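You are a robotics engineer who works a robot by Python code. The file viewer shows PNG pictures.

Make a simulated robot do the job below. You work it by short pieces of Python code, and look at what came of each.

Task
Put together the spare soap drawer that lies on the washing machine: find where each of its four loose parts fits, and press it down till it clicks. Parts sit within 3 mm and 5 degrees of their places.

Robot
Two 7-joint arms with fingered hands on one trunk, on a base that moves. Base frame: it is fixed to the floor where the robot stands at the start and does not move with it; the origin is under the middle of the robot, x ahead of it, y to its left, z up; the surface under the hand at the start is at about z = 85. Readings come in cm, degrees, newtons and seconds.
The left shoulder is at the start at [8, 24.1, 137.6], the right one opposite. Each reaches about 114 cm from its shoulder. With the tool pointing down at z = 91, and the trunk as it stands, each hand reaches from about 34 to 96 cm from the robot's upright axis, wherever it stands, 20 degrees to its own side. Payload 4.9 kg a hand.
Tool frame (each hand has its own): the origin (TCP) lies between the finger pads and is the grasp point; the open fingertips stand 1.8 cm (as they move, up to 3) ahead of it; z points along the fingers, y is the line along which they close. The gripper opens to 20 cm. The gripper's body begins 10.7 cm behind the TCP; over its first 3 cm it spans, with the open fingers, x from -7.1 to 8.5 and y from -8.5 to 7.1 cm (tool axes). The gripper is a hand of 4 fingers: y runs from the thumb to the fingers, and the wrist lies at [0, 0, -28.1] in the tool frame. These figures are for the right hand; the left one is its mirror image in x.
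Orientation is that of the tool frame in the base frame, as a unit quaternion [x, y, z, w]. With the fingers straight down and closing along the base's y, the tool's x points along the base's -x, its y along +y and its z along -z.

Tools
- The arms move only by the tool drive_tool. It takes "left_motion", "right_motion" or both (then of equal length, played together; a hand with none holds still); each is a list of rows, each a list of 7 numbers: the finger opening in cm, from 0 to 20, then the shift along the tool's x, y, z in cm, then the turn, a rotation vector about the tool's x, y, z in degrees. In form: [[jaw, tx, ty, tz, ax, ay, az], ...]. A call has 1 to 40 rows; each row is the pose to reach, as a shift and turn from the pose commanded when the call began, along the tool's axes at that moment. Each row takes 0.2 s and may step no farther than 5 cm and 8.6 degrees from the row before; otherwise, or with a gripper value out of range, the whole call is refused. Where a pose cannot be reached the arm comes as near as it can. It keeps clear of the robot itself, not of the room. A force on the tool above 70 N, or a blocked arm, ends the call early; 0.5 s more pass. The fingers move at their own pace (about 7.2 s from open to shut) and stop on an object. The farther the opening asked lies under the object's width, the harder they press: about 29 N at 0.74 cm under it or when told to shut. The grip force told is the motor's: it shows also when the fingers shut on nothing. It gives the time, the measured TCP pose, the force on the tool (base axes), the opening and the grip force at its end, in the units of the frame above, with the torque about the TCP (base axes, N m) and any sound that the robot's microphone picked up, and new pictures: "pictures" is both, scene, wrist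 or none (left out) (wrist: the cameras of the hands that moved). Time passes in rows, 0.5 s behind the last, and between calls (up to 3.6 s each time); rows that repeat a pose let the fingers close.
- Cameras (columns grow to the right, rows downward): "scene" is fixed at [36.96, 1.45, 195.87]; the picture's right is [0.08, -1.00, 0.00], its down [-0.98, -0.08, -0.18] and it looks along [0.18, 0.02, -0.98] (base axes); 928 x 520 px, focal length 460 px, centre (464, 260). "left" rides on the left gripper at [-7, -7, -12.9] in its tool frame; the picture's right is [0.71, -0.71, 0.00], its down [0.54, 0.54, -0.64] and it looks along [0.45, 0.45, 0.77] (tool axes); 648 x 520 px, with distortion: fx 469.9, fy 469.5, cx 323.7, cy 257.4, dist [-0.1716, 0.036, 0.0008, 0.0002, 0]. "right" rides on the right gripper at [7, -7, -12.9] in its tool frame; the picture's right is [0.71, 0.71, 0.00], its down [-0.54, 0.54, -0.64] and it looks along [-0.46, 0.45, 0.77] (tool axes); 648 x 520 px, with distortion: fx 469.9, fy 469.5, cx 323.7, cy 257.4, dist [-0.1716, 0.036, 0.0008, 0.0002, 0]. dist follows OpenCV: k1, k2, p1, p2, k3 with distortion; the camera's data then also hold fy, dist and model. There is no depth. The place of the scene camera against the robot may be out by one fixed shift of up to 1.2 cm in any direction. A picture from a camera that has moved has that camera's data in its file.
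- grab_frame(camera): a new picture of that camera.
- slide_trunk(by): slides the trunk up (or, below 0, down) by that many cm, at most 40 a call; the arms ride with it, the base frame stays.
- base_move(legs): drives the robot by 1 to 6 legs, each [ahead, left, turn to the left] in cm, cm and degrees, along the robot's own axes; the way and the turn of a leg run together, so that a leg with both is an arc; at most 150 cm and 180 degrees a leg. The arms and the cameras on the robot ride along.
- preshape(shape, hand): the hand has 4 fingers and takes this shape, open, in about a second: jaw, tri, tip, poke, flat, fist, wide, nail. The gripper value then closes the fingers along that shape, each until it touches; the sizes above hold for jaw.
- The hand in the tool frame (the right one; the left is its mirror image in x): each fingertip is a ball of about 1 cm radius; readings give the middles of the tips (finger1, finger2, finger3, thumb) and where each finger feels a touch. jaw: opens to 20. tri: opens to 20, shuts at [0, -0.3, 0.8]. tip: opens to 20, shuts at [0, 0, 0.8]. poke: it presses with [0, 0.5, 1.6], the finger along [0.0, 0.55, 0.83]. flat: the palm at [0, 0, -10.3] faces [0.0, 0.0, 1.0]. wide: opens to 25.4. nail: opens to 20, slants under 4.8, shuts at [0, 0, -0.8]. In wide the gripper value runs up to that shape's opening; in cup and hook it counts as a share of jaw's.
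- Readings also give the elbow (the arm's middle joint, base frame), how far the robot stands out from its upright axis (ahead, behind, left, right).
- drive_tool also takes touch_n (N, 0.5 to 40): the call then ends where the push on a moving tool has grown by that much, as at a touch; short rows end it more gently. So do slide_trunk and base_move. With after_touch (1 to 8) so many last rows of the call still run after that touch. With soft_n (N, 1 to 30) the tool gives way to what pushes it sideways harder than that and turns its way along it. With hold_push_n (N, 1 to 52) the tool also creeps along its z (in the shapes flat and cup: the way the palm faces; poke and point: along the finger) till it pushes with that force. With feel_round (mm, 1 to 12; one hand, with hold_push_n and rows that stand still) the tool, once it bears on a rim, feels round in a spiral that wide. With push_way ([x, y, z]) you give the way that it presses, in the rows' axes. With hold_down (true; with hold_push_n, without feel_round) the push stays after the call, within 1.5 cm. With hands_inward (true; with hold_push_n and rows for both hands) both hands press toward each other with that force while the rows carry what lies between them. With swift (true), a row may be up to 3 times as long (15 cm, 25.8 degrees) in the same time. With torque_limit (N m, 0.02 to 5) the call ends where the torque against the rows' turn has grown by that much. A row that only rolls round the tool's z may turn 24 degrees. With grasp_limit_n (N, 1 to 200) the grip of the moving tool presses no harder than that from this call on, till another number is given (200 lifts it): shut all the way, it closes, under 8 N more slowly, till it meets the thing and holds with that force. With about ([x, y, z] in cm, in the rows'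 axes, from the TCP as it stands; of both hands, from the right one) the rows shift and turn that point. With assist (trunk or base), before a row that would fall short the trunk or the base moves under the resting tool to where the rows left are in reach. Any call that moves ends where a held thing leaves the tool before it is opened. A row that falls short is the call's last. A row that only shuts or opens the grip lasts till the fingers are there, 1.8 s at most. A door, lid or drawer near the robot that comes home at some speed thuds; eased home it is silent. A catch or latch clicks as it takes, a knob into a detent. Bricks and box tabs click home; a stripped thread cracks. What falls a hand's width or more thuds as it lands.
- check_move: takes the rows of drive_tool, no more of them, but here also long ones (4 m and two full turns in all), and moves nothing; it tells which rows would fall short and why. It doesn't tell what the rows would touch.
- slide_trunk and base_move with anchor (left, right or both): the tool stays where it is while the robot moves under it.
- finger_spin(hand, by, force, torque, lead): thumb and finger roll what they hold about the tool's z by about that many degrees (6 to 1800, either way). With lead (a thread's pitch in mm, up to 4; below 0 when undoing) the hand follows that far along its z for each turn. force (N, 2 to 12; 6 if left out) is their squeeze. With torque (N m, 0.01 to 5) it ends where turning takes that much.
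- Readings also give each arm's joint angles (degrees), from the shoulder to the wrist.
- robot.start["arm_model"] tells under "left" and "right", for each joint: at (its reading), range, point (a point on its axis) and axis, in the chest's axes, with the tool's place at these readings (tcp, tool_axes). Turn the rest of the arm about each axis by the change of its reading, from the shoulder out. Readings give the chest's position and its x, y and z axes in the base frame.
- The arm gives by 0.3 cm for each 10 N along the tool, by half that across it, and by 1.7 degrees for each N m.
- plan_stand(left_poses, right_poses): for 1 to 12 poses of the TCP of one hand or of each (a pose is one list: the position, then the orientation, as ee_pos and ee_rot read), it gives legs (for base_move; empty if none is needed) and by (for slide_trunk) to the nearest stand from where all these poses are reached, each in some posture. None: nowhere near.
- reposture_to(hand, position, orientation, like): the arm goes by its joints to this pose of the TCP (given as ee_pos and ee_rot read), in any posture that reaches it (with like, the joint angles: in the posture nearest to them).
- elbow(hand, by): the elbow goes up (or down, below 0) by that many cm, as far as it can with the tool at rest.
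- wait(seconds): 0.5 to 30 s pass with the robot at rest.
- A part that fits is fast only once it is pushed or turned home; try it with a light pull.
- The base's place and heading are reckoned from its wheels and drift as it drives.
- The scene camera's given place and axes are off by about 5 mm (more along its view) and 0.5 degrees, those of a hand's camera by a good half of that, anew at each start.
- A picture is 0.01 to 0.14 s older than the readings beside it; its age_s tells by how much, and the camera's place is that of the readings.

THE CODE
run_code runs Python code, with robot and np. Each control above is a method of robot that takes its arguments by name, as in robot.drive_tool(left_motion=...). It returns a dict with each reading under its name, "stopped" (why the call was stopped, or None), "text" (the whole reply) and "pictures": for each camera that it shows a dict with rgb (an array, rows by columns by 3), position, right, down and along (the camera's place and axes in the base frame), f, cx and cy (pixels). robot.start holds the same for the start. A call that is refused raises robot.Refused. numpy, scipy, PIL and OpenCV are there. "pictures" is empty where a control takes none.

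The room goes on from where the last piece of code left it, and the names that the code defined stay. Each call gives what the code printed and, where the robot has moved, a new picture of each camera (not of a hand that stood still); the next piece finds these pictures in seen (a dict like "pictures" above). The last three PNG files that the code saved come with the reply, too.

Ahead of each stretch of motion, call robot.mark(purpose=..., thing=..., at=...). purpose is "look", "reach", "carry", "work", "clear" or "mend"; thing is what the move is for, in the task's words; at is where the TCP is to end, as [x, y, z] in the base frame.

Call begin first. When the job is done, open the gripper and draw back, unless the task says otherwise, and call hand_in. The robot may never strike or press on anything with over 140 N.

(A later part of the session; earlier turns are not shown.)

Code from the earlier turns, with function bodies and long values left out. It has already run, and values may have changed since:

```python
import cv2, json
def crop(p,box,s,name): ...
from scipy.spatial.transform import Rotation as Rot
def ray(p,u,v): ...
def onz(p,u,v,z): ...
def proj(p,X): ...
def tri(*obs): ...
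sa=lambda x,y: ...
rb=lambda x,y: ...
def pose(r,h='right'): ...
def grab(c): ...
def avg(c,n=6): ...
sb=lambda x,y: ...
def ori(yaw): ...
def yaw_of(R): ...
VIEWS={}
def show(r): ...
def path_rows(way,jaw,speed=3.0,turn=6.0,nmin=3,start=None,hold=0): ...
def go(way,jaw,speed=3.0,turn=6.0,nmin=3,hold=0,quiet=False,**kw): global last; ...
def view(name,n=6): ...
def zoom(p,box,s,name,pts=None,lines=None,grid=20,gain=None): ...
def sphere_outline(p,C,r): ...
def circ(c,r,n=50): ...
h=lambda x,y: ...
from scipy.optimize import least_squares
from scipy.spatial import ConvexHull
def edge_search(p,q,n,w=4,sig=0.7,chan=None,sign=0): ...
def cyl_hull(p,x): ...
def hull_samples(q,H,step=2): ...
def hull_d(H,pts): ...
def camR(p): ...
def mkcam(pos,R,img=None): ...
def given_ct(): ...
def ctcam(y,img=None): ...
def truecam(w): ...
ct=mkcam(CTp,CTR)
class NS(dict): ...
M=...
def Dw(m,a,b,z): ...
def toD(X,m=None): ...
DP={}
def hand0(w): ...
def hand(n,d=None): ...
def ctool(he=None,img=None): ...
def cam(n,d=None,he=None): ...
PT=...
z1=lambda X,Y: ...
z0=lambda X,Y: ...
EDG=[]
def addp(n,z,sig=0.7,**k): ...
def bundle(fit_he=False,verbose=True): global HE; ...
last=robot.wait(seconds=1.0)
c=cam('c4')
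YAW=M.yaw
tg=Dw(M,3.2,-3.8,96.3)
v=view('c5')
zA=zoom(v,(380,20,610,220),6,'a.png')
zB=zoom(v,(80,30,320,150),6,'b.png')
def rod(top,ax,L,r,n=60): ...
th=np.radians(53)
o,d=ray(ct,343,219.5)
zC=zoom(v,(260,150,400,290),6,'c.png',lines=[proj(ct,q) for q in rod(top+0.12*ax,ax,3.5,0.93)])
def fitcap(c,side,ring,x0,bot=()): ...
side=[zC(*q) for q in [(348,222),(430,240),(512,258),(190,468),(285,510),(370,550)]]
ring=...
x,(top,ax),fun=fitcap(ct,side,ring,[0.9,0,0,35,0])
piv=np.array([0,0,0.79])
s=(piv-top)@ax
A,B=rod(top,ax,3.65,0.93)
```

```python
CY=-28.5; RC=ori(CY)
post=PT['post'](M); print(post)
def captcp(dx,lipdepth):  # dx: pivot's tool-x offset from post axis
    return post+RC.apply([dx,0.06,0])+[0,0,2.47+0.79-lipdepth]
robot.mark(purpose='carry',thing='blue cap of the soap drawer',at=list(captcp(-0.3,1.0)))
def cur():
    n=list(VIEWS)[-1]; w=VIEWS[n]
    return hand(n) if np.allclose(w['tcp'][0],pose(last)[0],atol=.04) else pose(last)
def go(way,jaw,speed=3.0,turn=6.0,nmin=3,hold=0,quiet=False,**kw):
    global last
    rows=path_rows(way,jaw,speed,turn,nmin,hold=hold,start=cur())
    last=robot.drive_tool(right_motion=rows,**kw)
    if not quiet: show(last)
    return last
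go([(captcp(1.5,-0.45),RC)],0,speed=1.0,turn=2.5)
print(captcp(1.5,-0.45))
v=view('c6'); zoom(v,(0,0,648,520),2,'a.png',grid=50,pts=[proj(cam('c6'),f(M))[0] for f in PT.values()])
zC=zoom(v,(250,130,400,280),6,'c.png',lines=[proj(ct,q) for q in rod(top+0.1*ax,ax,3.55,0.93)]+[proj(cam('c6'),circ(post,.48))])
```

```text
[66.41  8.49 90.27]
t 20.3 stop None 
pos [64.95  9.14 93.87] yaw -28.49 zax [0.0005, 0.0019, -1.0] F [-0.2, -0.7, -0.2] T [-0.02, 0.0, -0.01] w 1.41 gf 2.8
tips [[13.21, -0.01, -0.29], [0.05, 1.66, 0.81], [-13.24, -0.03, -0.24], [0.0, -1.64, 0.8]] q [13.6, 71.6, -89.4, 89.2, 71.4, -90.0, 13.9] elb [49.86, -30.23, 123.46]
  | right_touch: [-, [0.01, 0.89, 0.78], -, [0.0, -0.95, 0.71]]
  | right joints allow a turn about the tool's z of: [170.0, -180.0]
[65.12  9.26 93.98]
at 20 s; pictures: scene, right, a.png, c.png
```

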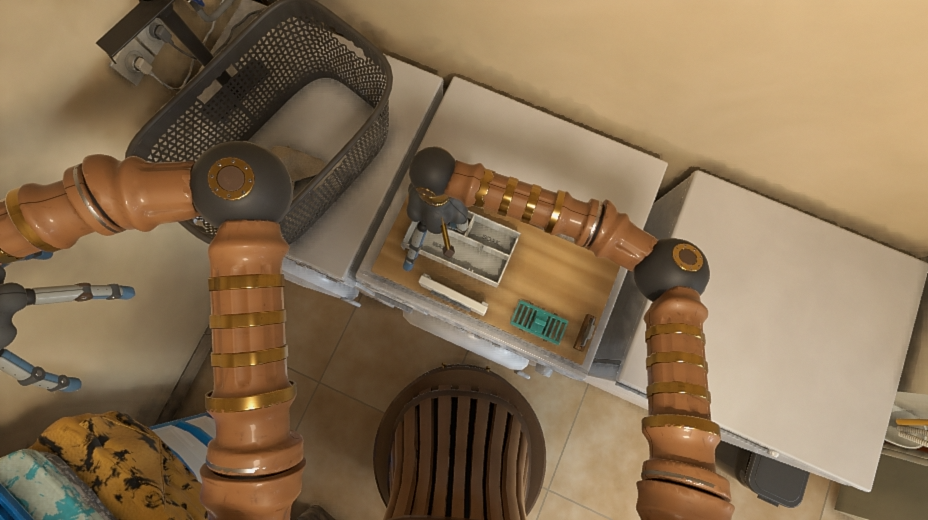

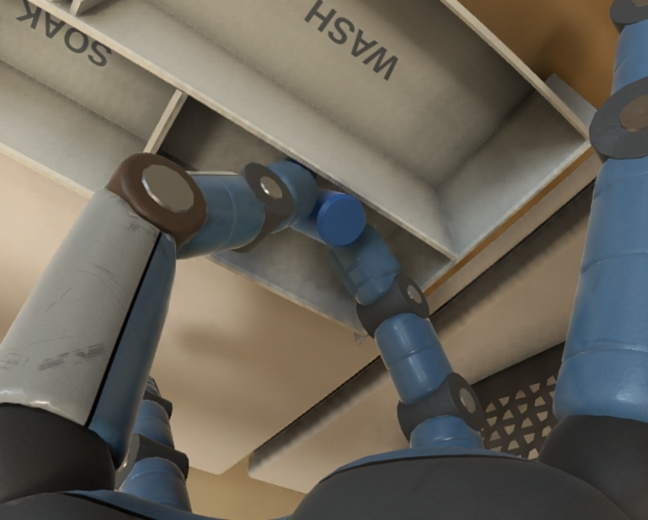

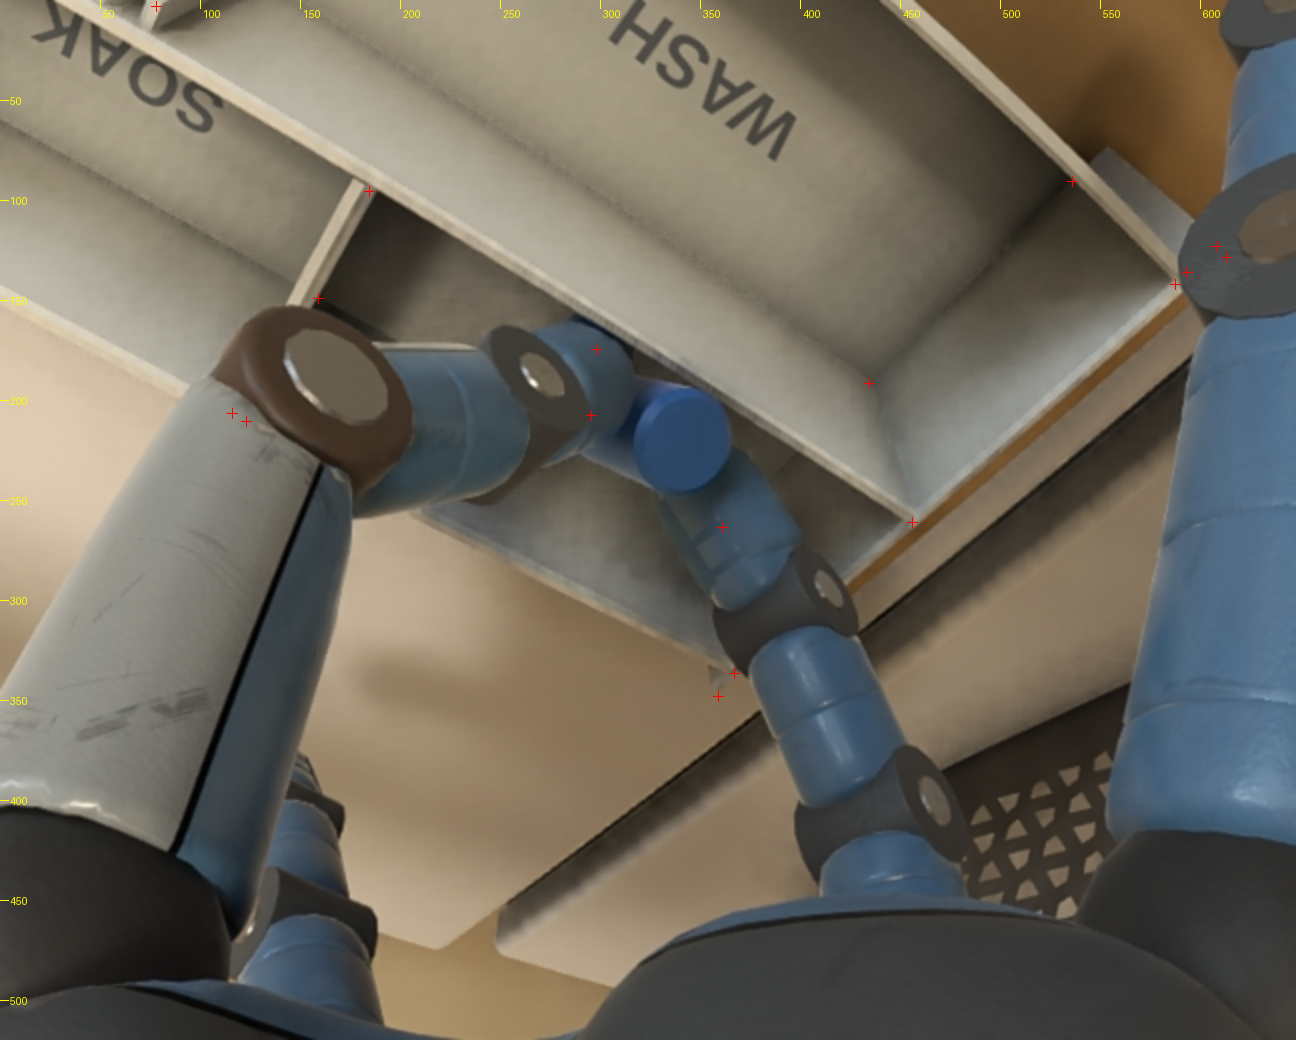

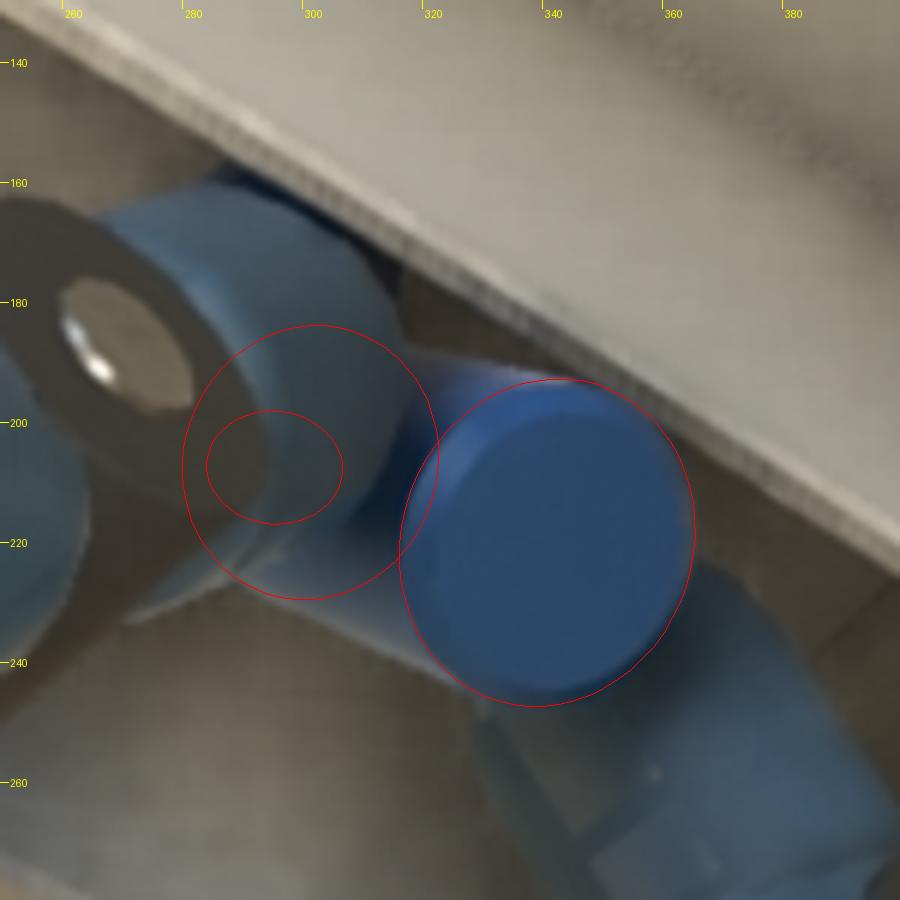

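```python
def polymask(polys):
    m=np.zeros((520,648),np.uint8)
    for p_ in polys: cv2.fillPoly(m,[np.array(p_,np.int32)],1)
    return cv2.dilate(m,np.ones((13,13),np.uint8))
FING=[[(0,335),(105,185),(125,150),(180,155),(195,170),(240,168),(290,158),(320,185),(320,215),(250,255),(178,262),(150,400),(165,380),(192,480),(330,470),(400,445),(395,400),(325,250),(365,220),(430,295),(485,420),(550,440),(560,350),(600,160),(588,120),(615,75),(608,0),(648,0),(648,520),(0,520)]]
MCAP=polymask(FING+[[(290,228),(318,185),(360,192),(370,225),(330,252)]])
M['zbk']=91.0
# edges: (function, inward direction of the bright face in drawer axes)
EL=dict(
 far=(lambda m:(Dw(m,m.W,-m.L+.3,m.zt),Dw(m,m.W,-1.5,m.zt)),(-1,0,0)),
 mid=(lambda m:(Dw(m,m.am+m.t/2,-m.L+.6,m.zt),Dw(m,m.am+m.t/2,-1,m.zt)),(-1,0,0)),
 end=(lambda m:(Dw(m,-m.W,0,m.ze),Dw(m,m.W,0,m.ze)),(0,-1,0)),
 nearo=(lambda m:(Dw(m,-m.W,-m.L+.3,m.zt),Dw(m,-m.W,-2,m.zt)),(1,0,0)),
 neari=(lambda m:(Dw(m,-m.W+m.t,-m.L+.3,m.zt),Dw(m,-m.W+m.t,-1,m.zt)),(-1,0,0)),
 crossf=(lambda m:(Dw(m,m.am+.5,m.bc+m.t/2,m.zt),Dw(m,m.W-.6,m.bc+m.t/2,m.zt)),(0,-1,0)),
 crossb=(lambda m:(Dw(m,m.am+.5,m.bc-m.t/2,m.zt),Dw(m,m.W-.6,m.bc-m.t/2,m.zt)),(0,1,0)),
 backb=(lambda m:(Dw(m,-m.W+.3,-m.L,m.zb),Dw(m,m.W-.3,-m.L,m.zb)),(0,0,1)),
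 backt=(lambda m:(Dw(m,-m.W+.6,-m.L+m.t,m.zbk),Dw(m,m.W-.6,-m.L+m.t,m.zbk)),(0,-1,0)),
 nearb=(lambda m:(Dw(m,-m.W,-m.L+.3,m.zb),Dw(m,-m.W,-1,m.zb)),(0,0,1)),
 flv=(lambda m:(Dw(m,-m.fl,-m.te,m.zb+.3),Dw(m,-m.fl,-m.te,m.zt-.2)),(1,0,0)))
def undist(c,e):
    K=np.array([[c['f'],0,c['cx']],[0,c['fy'],c['cy']],[0,0,1]])
    return cv2.undistortPointsIter(np.array(e,float)[:,None],K,np.array(c['dist']),None,None,(3,100,1e-9))[:,0]
def find_edge(c,A,B,inw,mask,w=3,N=30,thr=3,chan=np.array([.2,.3,.5])):
    X=A+np.linspace(0,1,N)[:,None]*(B-A); q=proj(c,X); t=proj(c,X+1e-2*(B-A))-q; t/=np.linalg.norm(t,axis=1)[:,None]
    n=np.c_[-t[:,1],t[:,0]]; n*=np.sign(np.sum((proj(c,X+.05*inw)-q)*n,1))[:,None]
    Xc=X-c['position']; ang=np.hypot(Xc@c['right'],Xc@c['down'])/(Xc@c['along'])
    ok=(q[:,0]>5)&(q[:,0]<642)&(q[:,1]>5)&(q[:,1]<514)&(ang>0)&(ang<1.1)
    ok[ok]&=mask[q[ok,1].astype(int),q[ok,0].astype(int)]==0
    if ok.sum()<2: return np.zeros((0,2))
    e,s=edge_search(c,q[ok],n[ok],w=w,chan=chan,sign=1); return e[s>thr]
EPX={}
def add_edges(n,names,mask,w=3):
    global EDG
    EDG=[e for e in EDG if e[0]!=n]; c=cam(n); EPX[n]=[]
    for k in names:
        fn,inw=EL[k][:2]; A,B=fn(M)
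        e=find_edge(c,A,B,Rot.from_euler('z',M.yaw,degrees=True).apply(inw),mask,w,**(EL[k][2] if len(EL[k])>2 else {}))
        if len(e)>=3: EDG.append((n,fn,undist(c,e),0.25*np.sqrt(len(e)))); EPX[n]+=list(e)
def edge_report(ns=None):
    for n,fn,xy,s in EDG:
        if ns and n not in ns: continue
        c=cam(n);A,B=fn(M);N=np.cross(A-c['position'],B-c['position']);l=np.array([N@c['right'],N@c['down'],N@c['along']]);l/=np.hypot(l[0],l[1]); r=(xy@l[:2]+l[2])*470
        print(n,[k for k in EL if EL[k][0] is fn][0],len(r),'%.2f %.2f;'%(np.median(r),r.std()),end=' ')
    print()
M['zbk']=tri((cam('cap1'),*z1(645,466)),(cam('cap1'),*z1(645,466)))[0][2] if False else M.zt-1.0
MC1=polymask([[(365,280),(395,252),(440,300),(465,340),(512,420),(512,460),(430,460)],[(648,150),(600,290),(562,410),(535,460),(648,460)]])
for it in range(2):
    add_edges('c4',['far','mid','end','nearo','crossf','backb','backt'],MCAP)
    add_edges('c5',['far','mid','end','nearo','crossb','flv'],MCAP)
    add_edges('c6',['mid','end','nearo','neari','crossf','flv'],MCAP)
    add_edges('cap1',['mid','neari','crossf','backb','backt'],MC1)
    bundle(fit_he=False,verbose=it==1)
edge_report()
post=PT['post'](M); p,R=hand('c6'); print('hand',p,'post in tool',R.inv().apply(post-p))
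```

```text
X=65.25(0.06) Y=15.59(0.08) yaw=-19.44(0.08) zt=92.25(0.07) W=6.54(0.02) L=23.93(0.08) am=0.52(0.01) bc=-12.47(0.05) t=0.32(0.01) zf=87.20(0.09) zb=86.93(0.08) ap=3.45(0.03) bp=-6.27(0.04) zp=90.22(0.09) fl=7.22(0.02) bs=-16.87(0.07) zr=92.13(0.09) rw=0.47(0.02) sg=0.40(0.02) ze=92.28(0.08) te=0.27(0.03) zbk=91.02(0.07)
{'c4': array([-0.01,  0.08, -0.03, -0.12, -0.03, -0.06]), 'c5': array([ 0.04,  0.01, -0.09,  0.08, -0.02,  0.12]), 'c6': array([ 0.01, -0.04,  0.11,  0.1 , -0.11, -0.07]), 'cap1': array([-0.03, -0.02, -0.05, -0.07, -0.02,  0.08]), 'start': array([-0.  , -0.01,  0.03,  0.09, -0.04,  0.02])} HE [ 0.  0.  0. -0. -0. -0.]
[('c4', 'me', [1.3, -0.4]), ('cap1', 'r1mb', [1.4, -0.3]), ('start', 'mc', [1.3, -0.3]), ('c5', 'fc', [0.8, 1.6]), ('c5', 'ffc', [-1.4, 0.3])]
c4 far 5 0.15 0.14; c4 mid 30 -0.13 0.17; c4 end 19 -0.15 0.15; c4 nearo 18 0.07 0.12; c4 crossf 19 0.25 0.10; c4 backb 17 0.10 0.10; c4 backt 21 -0.07 0.38; c5 far 11 0.38 0.23; c5 mid 14 -0.40 0.18; c5 end 22 -0.17 0.51; c5 nearo 3 0.09 0.02; c5 crossb 23 -0.02 0.08; c5 flv 27 0.08 1.22; c6 mid 17 0.28 0.37; c6 end 18 -0.06 0.97; c6 nearo 7 -0.14 0.19; c6 neari 9 0.14 0.15; c6 crossf 12 -0.19 0.09; c6 flv 21 -0.12 0.12; cap1 mid 18 0.02 0.17; cap1 neari 6 -0.09 0.11; cap1 crossf 25 0.01 0.13; cap1 backb 25 -0.20 0.58; cap1 backt 22 0.00 0.11; 
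hand [64.9   9.2  94.02] post in tool [-1.65  0.11  3.8 ]
at 20 s; pictures: none, as the robot has not moved
```

```python
rows=[[0,x_,y_,z_,0,0,0] for x_,y_,z_ in [(-.1,.1,.25),(-.2,.18,.55),(-.35,.18,.82),(-.6,.18,.9),(-.9,.18,.9),(-1.2,.18,.92),(-1.5,.18,.98),(-1.75,.18,1.1),(-1.9,.18,1.3),(-1.95,.18,1.5)]]
last=robot.drive_tool(right_motion=rows+[rows[-1]],touch_n=3); show(last)
v=view('c7')
zC=zoom(v,(250,130,400,280),6,'c.png',lines=[proj(cam('c7'),circ(post,.48)),proj(cam('c7'),circ(PT['collar'](M),.92))])
```

```text
t 22.1 stop stopped in row 6 (right hand): the force on the tool changed by as much as was asked; the commanded pose now lies on the row's line, as far along as the tool got 
pos [65.94  8.87 93.25] yaw -28.49 zax [0.0005, 0.0019, -1.0] F [0.6, 0.9, 1.4] T [-0.02, -0.02, 0.01] w 1.42 gf 2.6
tips [[13.21, -0.01, -0.29], [-0.09, 1.71, 0.83], [-13.24, -0.03, -0.24], [0.0, -1.64, 0.8]] q [13.4, 71.6, -90.0, 87.4, 71.4, -88.9, 12.6] elb [50.09, -29.94, 123.64]
  | right_touch: [-, [0.05, 0.86, 0.79], -, [-0.03, -0.84, 0.85]]
  | right joints allow a turn about the tool's z of: [180.0, -180.0]
  | stopped in row 6 (right hand): the force on the tool changed by as much as was asked; the commanded pose now lies on the row's line, as far along as the tool got
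at 22 s; pictures: scene, right, c.png
```

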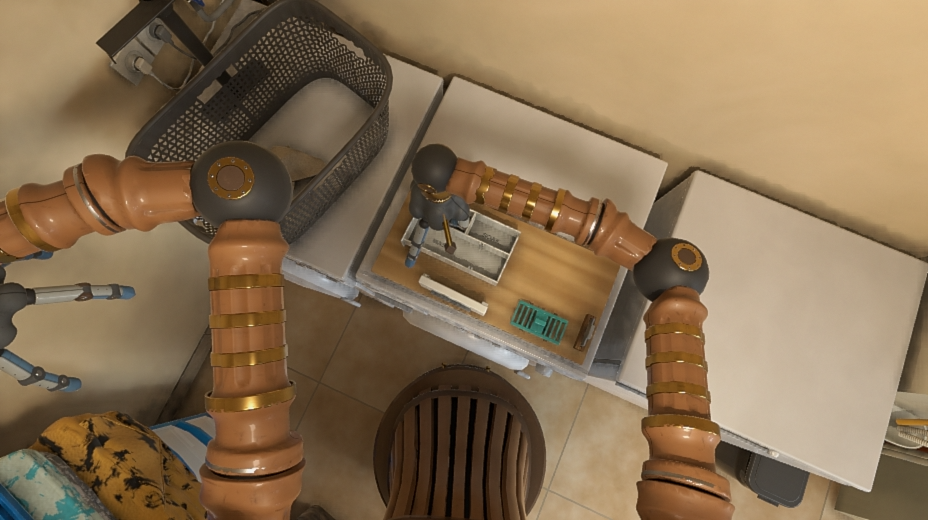

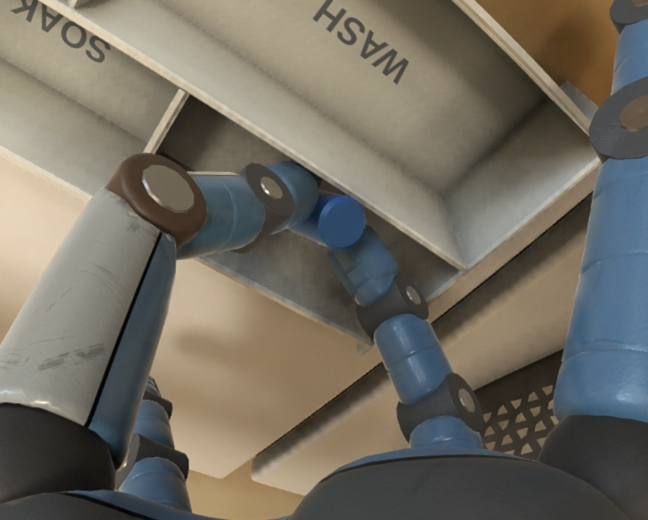

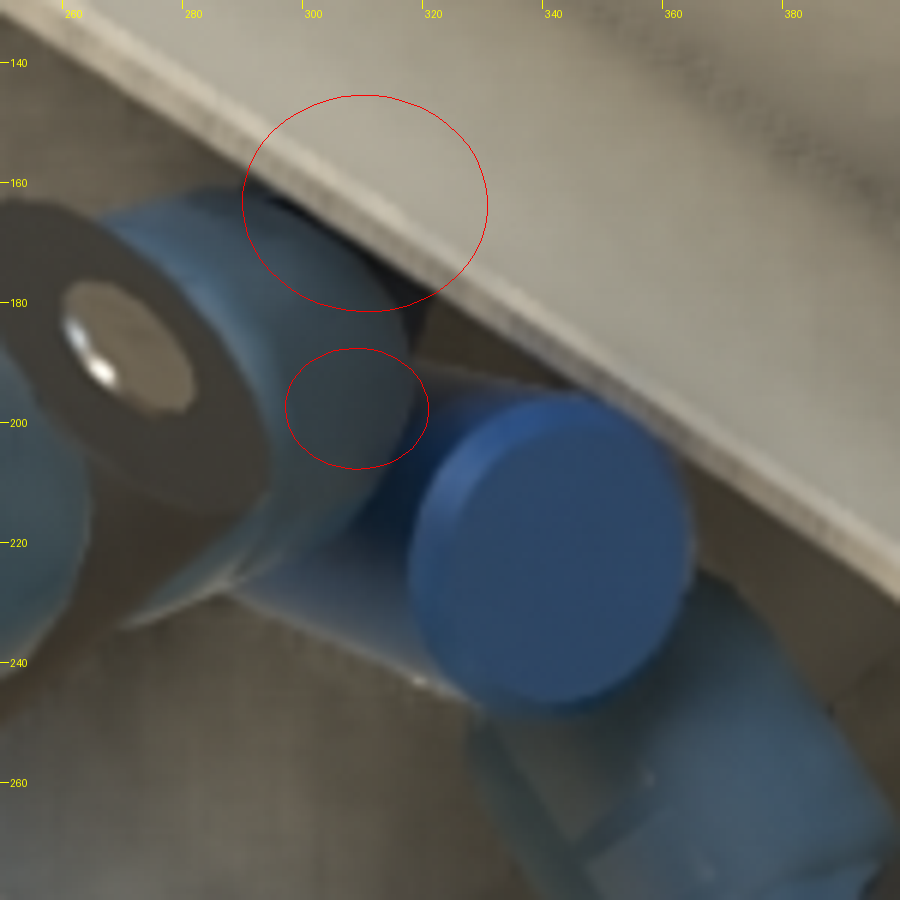

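```python
M0=NS(M)   # pose of the drawer in the early views
def line_res(c,A,B,xy):
    N=np.cross(A-c['position'],B-c['position']);l=np.array([N@c['right'],N@c['down'],N@c['along']]);l/=np.hypot(l[0],l[1]); return (xy@l[:2]+l[2])*470
def locate(n,names,mask,m0,pts=None,ws=(8,3,2),save=None):
    m=NS(m0); x=np.r_[m.X,m.Y,m.yaw,0,0,0]
    def unp(x):
        m=NS(m0); m.update(X=x[0],Y=x[1],yaw=x[2]); return m,np.array([0,0,x[3],x[4],x[5],0])
    pri=lambda x:np.r_[x[3:]/[.08,.12,.12],(x[:3]-[m0.X,m0.Y,m0.yaw])/[2,2,10]]
    if pts:
        def r0(x):
            m,d=unp(x); c=cam(n,d); return np.concatenate([(proj(c,PT[k](m))[0]-q)/2 for k,q in pts.items()]+[pri(x)])
        x=least_squares(r0,x).x; ws=(4,2)
    for w in ws:
        m,d=unp(x); c=cam(n,d); E=[]; px=[]
        for k in names:
            fn,inw=EL[k][:2]; e=find_edge(c,*fn(m),Rot.from_euler('z',m.yaw,degrees=True).apply(inw),mask,w)
            if len(e)>=3: E.append((k,fn,undist(c,e),0.25*np.sqrt(len(e)))); px+=list(e)
        def res(x):
            m,d=unp(x); c=cam(n,d); return np.concatenate([line_res(c,*fn(m),xy)/s for k,fn,xy,s in E]+[pri(x)])
        x=least_squares(res,x,loss='soft_l1',f_scale=.7).x
    m,d=unp(x); DP[n]=d; c=cam(n)
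    print('drawer',x,' '.join('%s:%d %.2f/%.2f'%(k,len(xy),np.median(line_res(c,*fn(m),xy)),np.std(line_res(c,*fn(m),xy))) for k,fn,xy,s in E))
    if save: zoom(VIEWS[n],(0,0,648,520),2,save,grid=50,pts=px)
    return m
D7=locate('c7',['mid','end','nearo','neari','crossf','flv'],MCAP,M,pts=dict(mc=(190,96),me=(465,269)),save='a.png')
p,R=hand('c7'); print('hand',p,'post in tool',R.inv().apply(PT['post'](D7)-p))
side=[zC(*q) for q in [(420,362),(490,378),(560,392),(232,598),(340,645),(450,692)]]
ring=[zC(*q) for q in [(570,394),(660,440),(695,540),(668,630),(610,695),(550,716),(480,703),(430,650),(408,560),(430,470),(495,408)]]
x,(top,ax),fun=fitcap(ct,side,ring,[0.9,0,0,35,0]); print(x,fun)
s=(piv-top)@ax; print('along',s,'offset',top+s*ax-piv)
A,B=rod(top,ax,3.65,0.93); print('lead',B[np.argmin(B[:,0])],'low',B[np.argmax(B[:,2])])
S2=avg('scene'); crop(S2,(380,160,630,380),4,'b.png')
```

```text
drawer [ 66.15  15.43 -20.63   0.02   0.09  -0.  ] mid:16 0.29/0.50 end:17 0.26/0.50 nearo:7 -0.25/0.29 crossf:12 -0.10/0.09 flv:14 0.01/0.14
hand [65.93  8.93 93.27] post in tool [-1.38  0.07  3.04]
[ 0.97  0.01 -0.13 36.35 -1.62] [ 0.06 -0.42 -0.57 -0.08 -0.2  -0.05 -0.3  -0.09 -0.01 -0.51 -0.25 -0.19
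 -0.13 -0.56 -0.56 -0.01 -0.04  0.68 -0.41]
along 1.3139520679362904 offset [ 0.19 -0.02  0.14]
lead [-1.94 -0.06  2.26] low [-0.45 -0.03  3.36]
at 22 s; pictures: a.png, b.png
```

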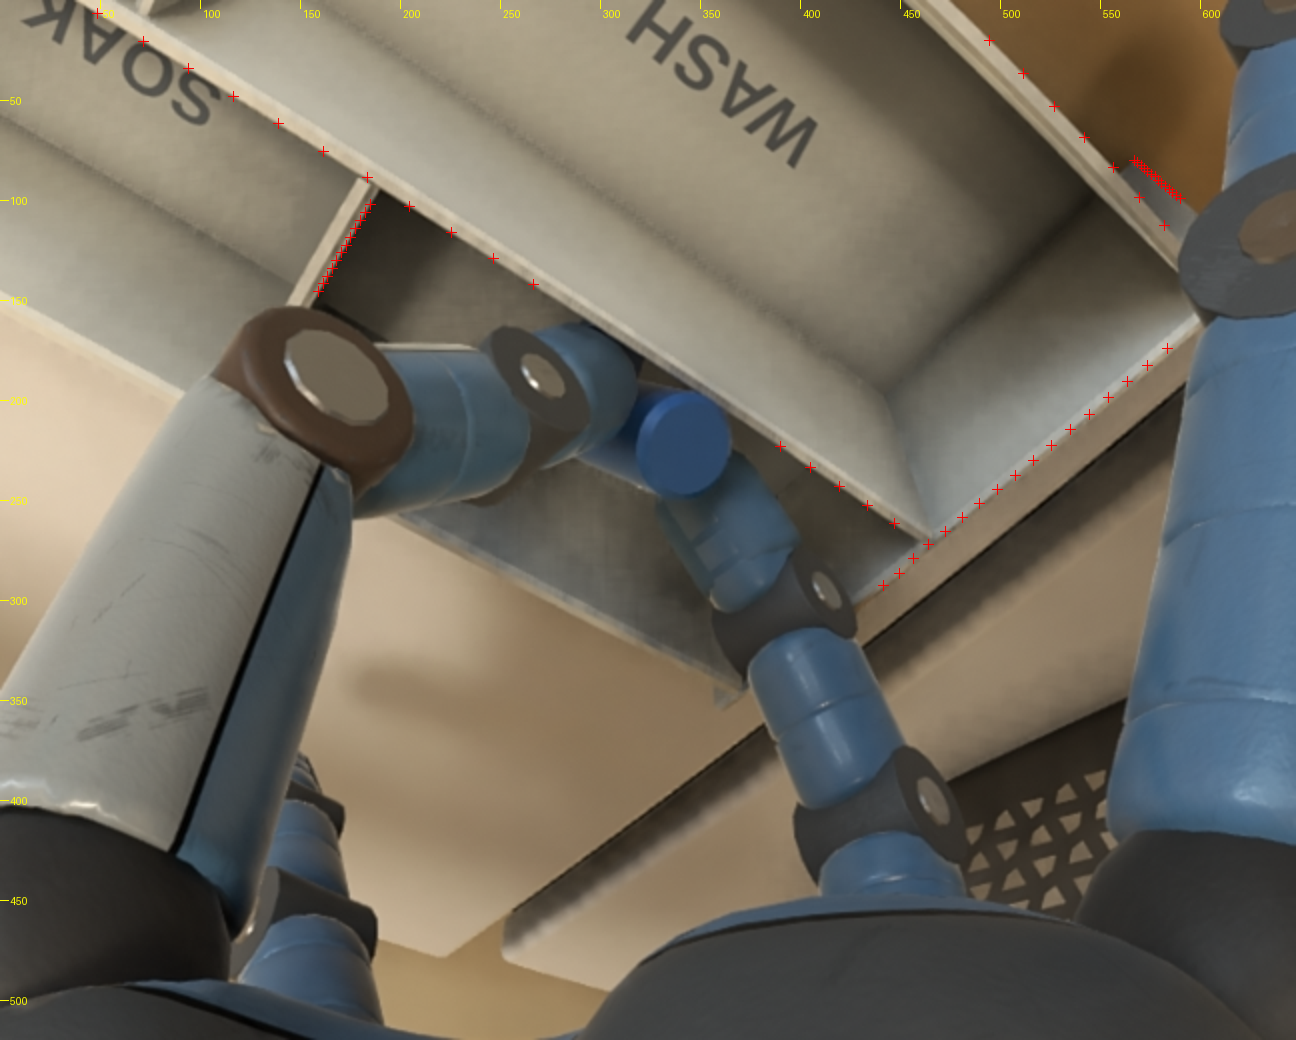

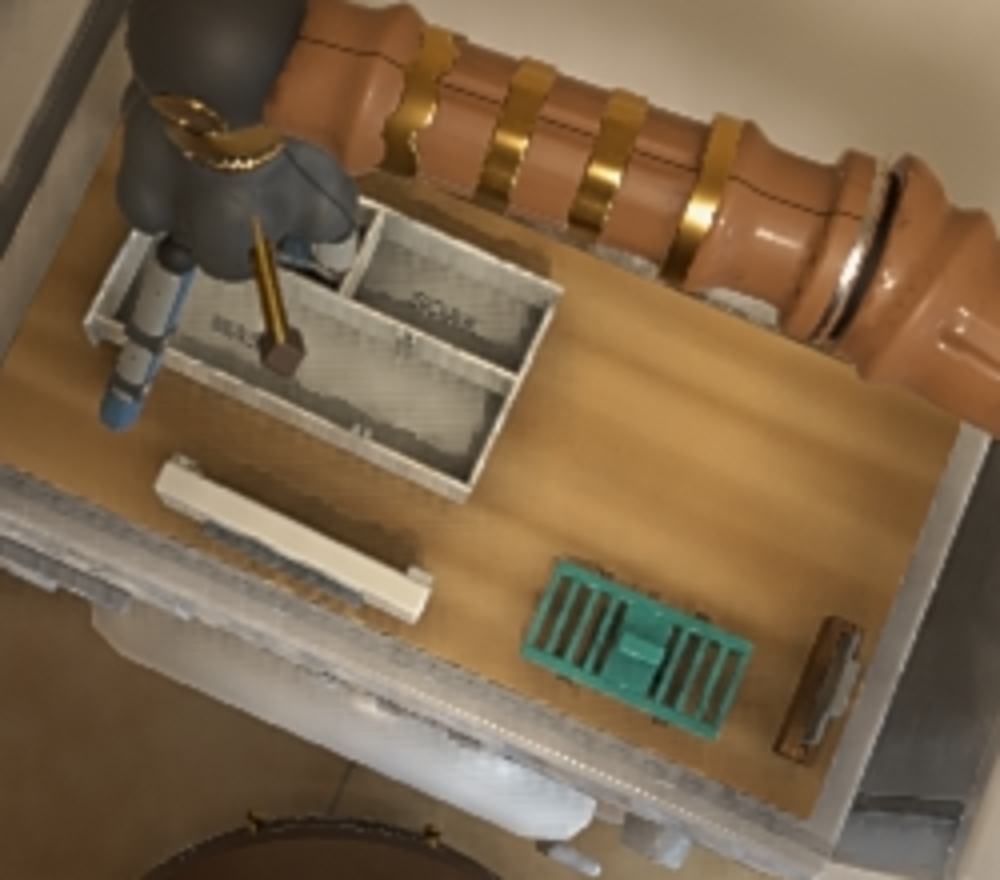

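```python
print('machine corner',tri((cam('c4'),281,443),(cam('c6'),220,474),(cam('start'),310,444.5)))
print('board corner',tri((cam('c4'),450.5,336.5),(cam('c5'),334.5,291)),toD(tri((cam('c4'),450.5,336.5),(cam('c5'),334.5,291))[0],D7))
for ang,dz in ((26,0.6),(24,0.7)):
    L=np.array([-.88,0,3.3]); Ry=Rot.from_euler('y',ang,degrees=True)
    t=L-Ry.apply(L)+[0,0,dz]
    print(robot.check_move(right_motion=[[0,*t,0,ang,0]])['text'])
```

```text
machine corner (array([106.57,   9.76,  84.43]), [0.17, 0.12, 0.07])
board corner (array([77.3 , 16.7 , 86.57]), [0.0, 0.0]) [ 9.99  5.12 86.57]
every row is in reach
right fingertips at the last pose, as now bent (base frame): [[56.9, 13.8, 98.5], [67.8, 9.8, 91.8], [77.7, 2.5, 87.0], [66.1, 6.9, 91.9]]
every row is in reach
right fingertips at the last pose, as now bent (base frame): [[56.6, 14.0, 98.0], [67.7, 9.9, 91.7], [77.8, 2.5, 87.3], [66.0, 6.9, 91.8]]
at 22 s; pictures: scene
```

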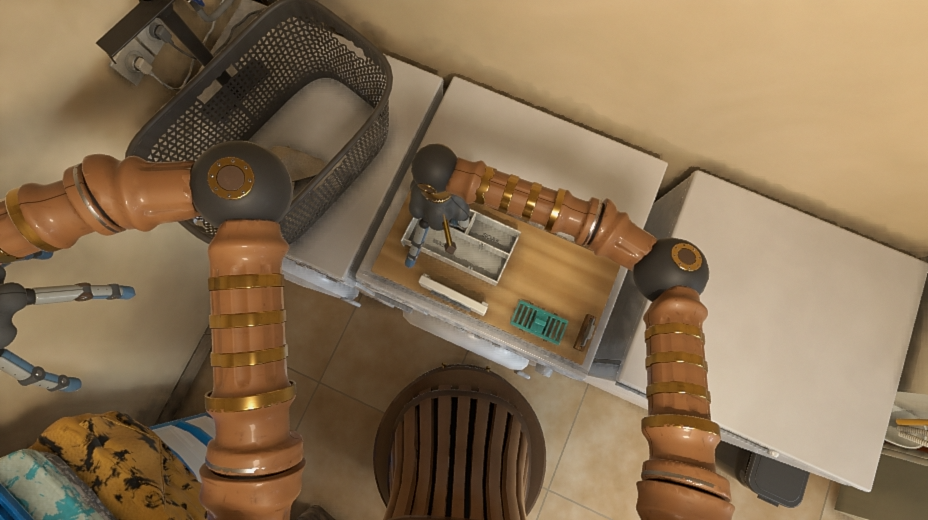

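```python
robot.mark(purpose='mend',thing='blue cap of the soap drawer',at=[67.2,8.2,92.6])
rows=[]
for i in range(1,11):
    s=i/10; s=.4*s+.6*s*s*(3-2*s)
    rows.append([0,0.03*s,0.04*s,0.1*s*s,0,26*s,0])
rows+=[[0,0.0,0.04,0.35,0,26,0],[0,-0.04,0.04,0.6,0,25.5,0]]
last=robot.drive_tool(right_motion=rows+[rows[-1]]*2,about=[-.88,0,3.3],touch_n=4); show(last)
v=view('c8')
zC=zoom(v,(250,130,400,280),6,'c.png',lines=[proj(cam('c8'),circ(PT['post'](D7),.48)),proj(cam('c8'),circ(PT['collar'](D7),.92))])
D8=locate('c8',['far','mid','end','crossb'],MCAP,D7,save='a.png')
```

```text
t 25.2 stop stopped in row 13 (right hand): the force on the tool changed by as much as was asked; the commanded pose now lies on the row's line, as far along as the tool got 
pos [67.34  8.38 93.  ] yaw -28.4 zax [-0.3778, 0.208, -0.9022] F [0.8, -1.5, 0.5] T [-0.03, 0.05, 0.02] w 1.57 gf 2.9
tips [[13.21, -0.01, -0.29], [0.04, 1.69, 0.8], [-13.24, -0.03, -0.24], [-0.06, -1.62, 0.75]] q [11.5, 66.8, -79.6, 66.2, 89.9, -93.1, -8.4] elb [49.36, -28.35, 120.75]
  | right_touch: [-, [-0.04, 0.86, 0.68], -, [0.04, -0.86, 0.8]]
  | right joints allow a turn about the tool's z of: [180.0, -160.0]
  | stopped in row 13 (right hand): the force on the tool changed by as much as was asked; the commanded pose now lies on the row's line, as far along as the tool got
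drawer [ 65.93  15.46 -20.65  -0.21   0.18  -0.  ] far:12 0.24/0.08 mid:18 -0.17/0.08 end:23 0.45/0.81 crossb:19 -0.02/0.25
at 25 s; pictures: scene, right, c.png, a.png
```

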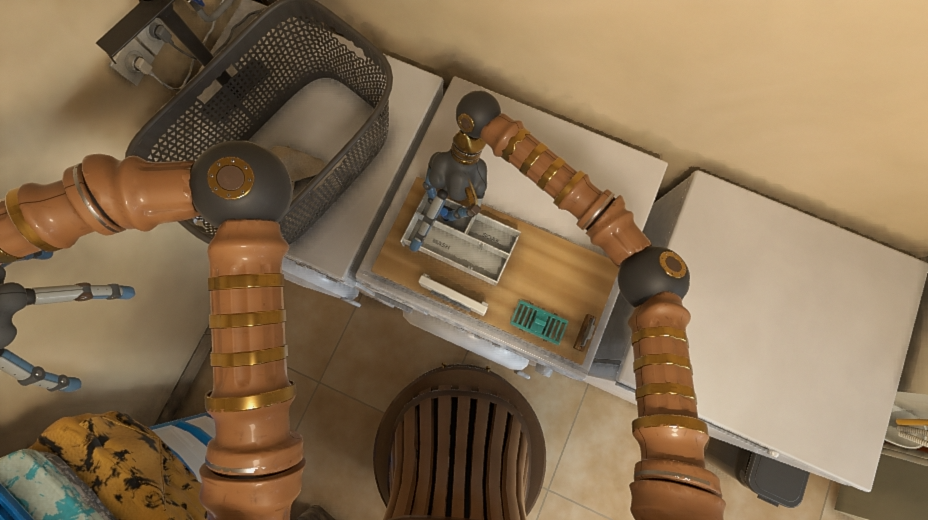

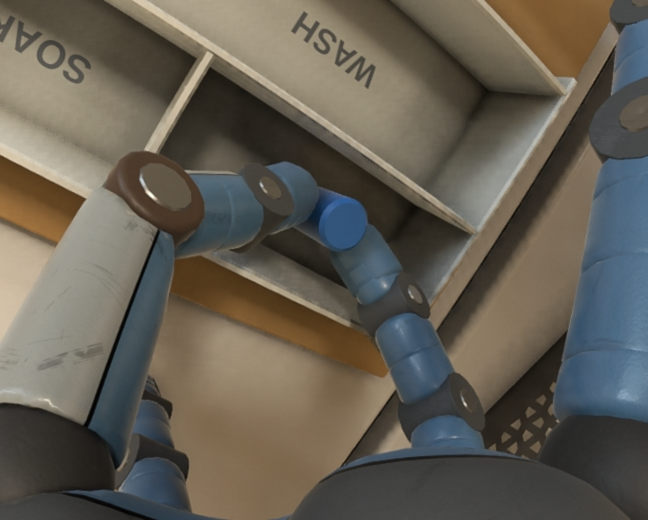

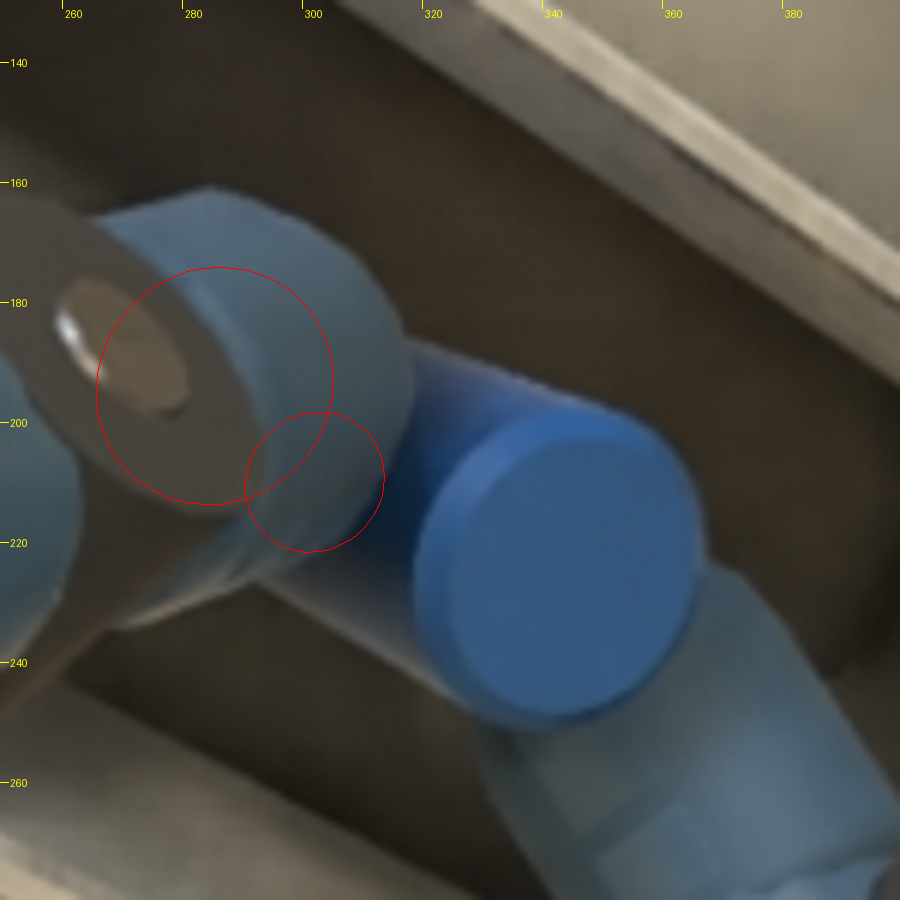

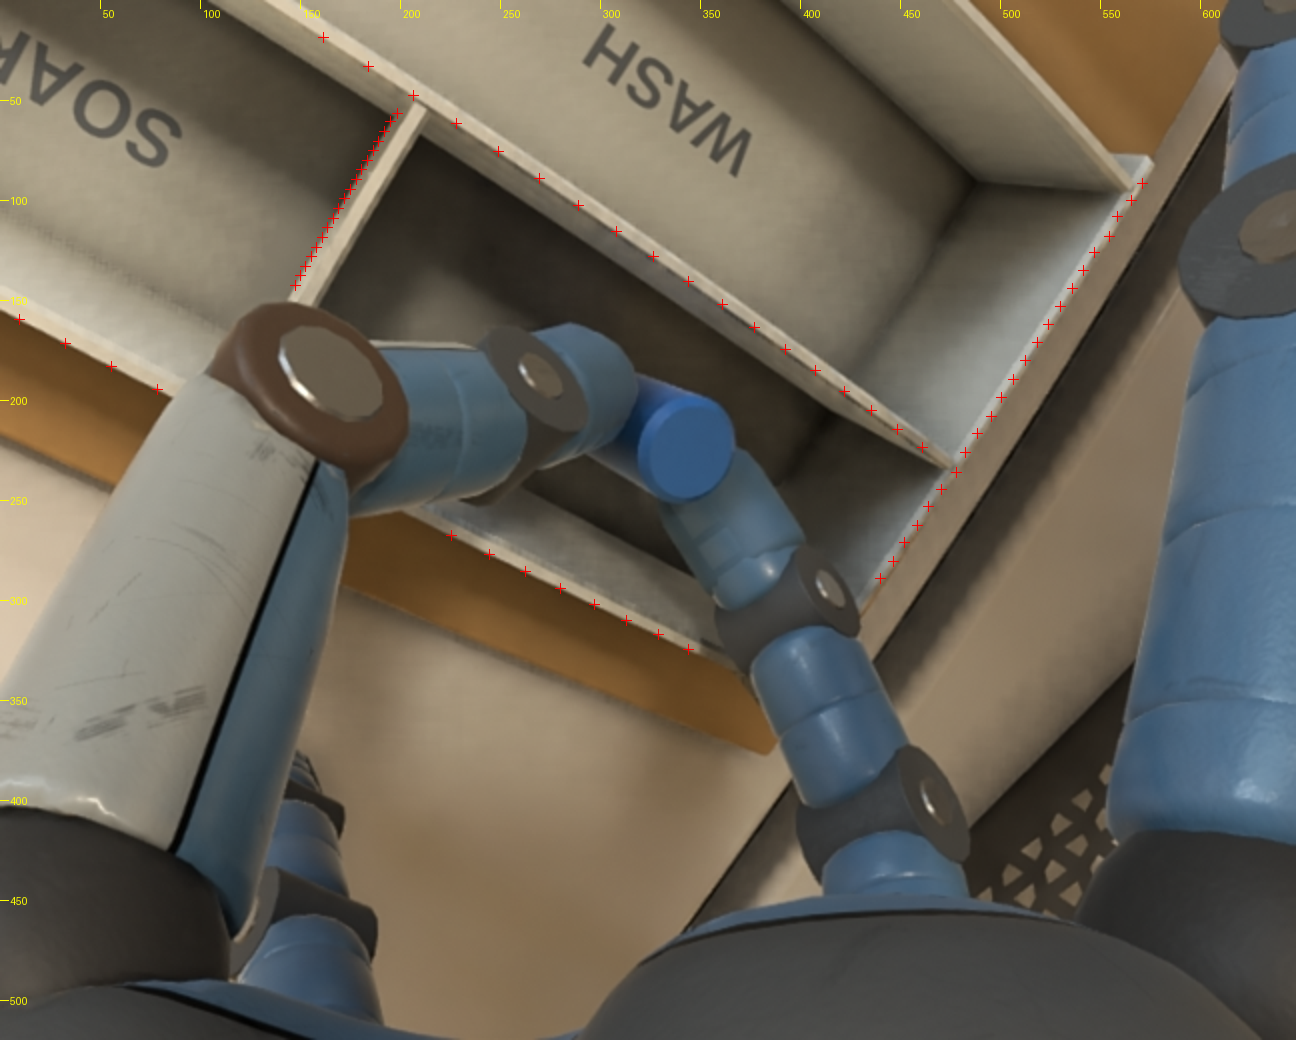

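```python
side=[zC(*q) for q in [(410,339),(500,373),(590,405),(258,580),(350,637),(445,695)]]
ring=[zC(*q) for q in [(595,406),(672,450),(705,545),(680,640),(615,708),(540,731),(475,714),(430,660),(414,580),(440,485),(510,422)]]
x,(top,ax),fun=fitcap(ct,side,ring,[0.9,0,0,35,0]); print(x,fun)
s=(piv-top)@ax; print('along',s,'offset',top+s*ax-piv)
p,R=hand('c8'); post=PT['post'](D8)
print('hand',p,'post',post,'axis(yaw frame)',RC.inv().apply(R.apply(ax)))
print('mouth rel post (x,y,depth)',RC.inv().apply(p+R.apply(top+3.85*ax)-post),'top',RC.inv().apply(p+R.apply(top)-post),'pivot',RC.inv().apply(p+R.apply(piv)-post))
```

```text
[ 1.03  0.01 -0.34 32.43 -3.  ] [ 0.05 -0.34 -0.42 -0.17 -0.05 -0.06  0.03 -0.04 -0.29 -0.43 -0.33 -0.07
  0.03 -0.45 -0.66 -0.22 -0.22  0.61 -0.75]
along 1.4991359867051868 offset [ 0.22 -0.06  0.14]
hand [67.37  8.34 92.83] post [66.94  8.37 90.22] axis(yaw frame) [-0.12 -0.04  0.99]
mouth rel post (x,y,depth) [-0.07  0.03  0.46] top [ 0.39  0.18 -3.36] pivot [-0.05  0.18 -1.9 ]
at 25 s; pictures: none, as the robot has not moved
```

```python
def relrows(steps,Rf,jaw):
    R=pose(last)[1]; Q=R.inv()*Rf
    return [[jaw,*map(float,Q.apply(s[:3])),*map(float,Q.apply(s[3:]))] for s in np.array(steps,float)]
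rows=relrows([(-.1,-.08,.1,0,0,0),(-.17,-.12,.3,0,-.5,0),(-.2,-.14,.55,0,-1.5,0),(-.2,-.14,.8,0,-3,0),(-.2,-.14,1.0,0,-4,0)],RC,0)
last=robot.drive_tool(right_motion=rows+[rows[-1]]*2,about=list(piv),touch_n=5); show(last)
v=view('c9')
zC=zoom(v,(250,130,400,280),6,'c.png',lines=[proj(ct,q) for q in rod(top+0.1*ax,ax,3.65,0.93)])
D9=locate('c9',['far','mid','end','crossb'],MCAP,D8,ws=(5,2))
```

```text
t 26.8 stop None 
pos [67.45  7.97 92.09] yaw -28.46 zax [-0.3217, 0.1787, -0.9298] F [-0.1, 0.6, -0.3] T [0.01, 0.01, 0.01] w 1.57 gf 3.4
tips [[13.21, -0.01, -0.29], [0.04, 1.69, 0.8], [-13.24, -0.03, -0.24], [-0.06, -1.62, 0.75]] q [12.3, 66.8, -81.1, 69.3, 86.5, -91.6, -6.3] elb [49.27, -28.69, 120.6]
  | right_mean force: [-0.69, 0.12, 0.13]
  | right_touch: [-, [0.01, 0.93, 0.83], -, [-0.07, -0.87, 0.85]]
  | right joints allow a turn about the tool's z of: [180.0, -160.0]
drawer [ 65.89  15.33 -20.72  -0.2   -0.02  -0.02] far:11 -0.03/0.10 mid:17 0.02/0.12 end:20 -0.47/0.88 crossb:19 0.03/0.07
at 27 s; pictures: scene, right, c.png
```

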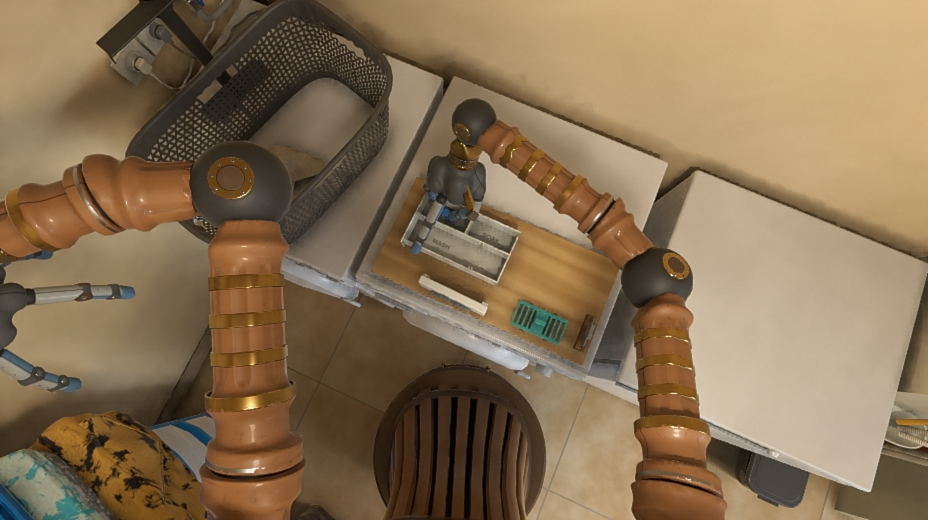

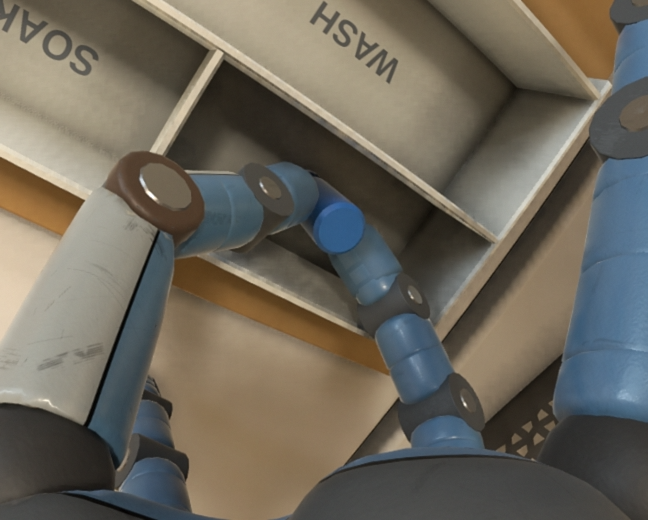

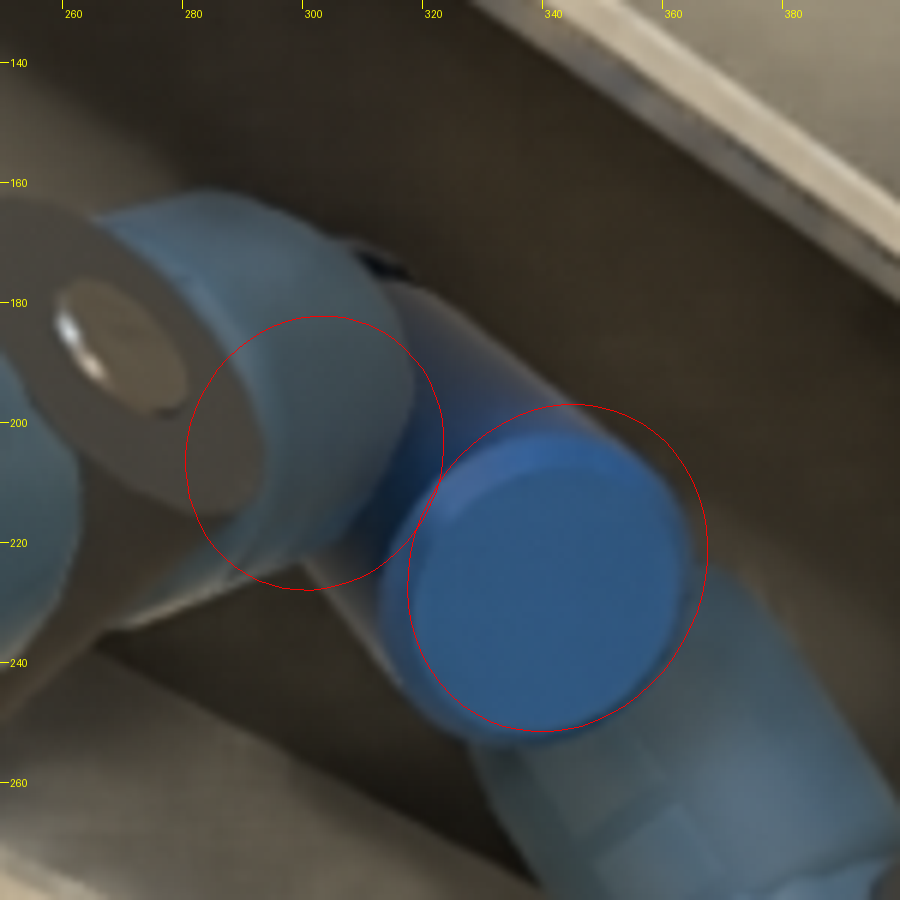

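```python
side=[zC(*q) for q in [(440,295),(540,372),(640,450),(303,566),(350,630),(398,688)]]
ring=[zC(*q) for q in [(640,452),(685,515),(693,590),(660,680),(595,733),(520,750),(450,731),(398,685),(379,610),(410,515),(480,450),(560,432)]]
x,(top,ax),fun=fitcap(ct,side,ring,[0.9,0,0,25,0],bot=[zC(405,281),zC(385,277)]); print(x,fun)
s=(piv-top)@ax; print('along',s,'offset',top+s*ax-piv)
p,R=hand('c9'); post=PT['post'](D9)
print('hand',p,'post',post,'axis(yaw frame)',RC.inv().apply(R.apply(ax)))
print('mouth rel post (x,y,depth)',RC.inv().apply(p+R.apply(top+3.85*ax)-post),'top',RC.inv().apply(p+R.apply(top)-post),'pivot',RC.inv().apply(p+R.apply(piv)-post))
```

```text
[ 0.92 -0.06 -0.53 23.37 -1.89] [ 0.15  0.41  0.68  0.12  0.61  0.35 -0.05  0.01  0.36 -0.23 -0.41  0.19
  0.23  0.08 -0.15  0.16  0.02 -0.1   0.08 -0.08 -0.55 -0.47]
along 1.576170612982801 offset [ 0.29 -0.11  0.12]
hand [67.39  8.03 91.93] post [66.9   8.24 90.22] axis(yaw frame) [-0.03 -0.03  1.  ]
mouth rel post (x,y,depth) [-0.   -0.12  1.31] top [ 0.12 -0.02 -2.54] pivot [-0.25  0.05 -0.97]
at 27 s; pictures: none, as the robot has not moved
```

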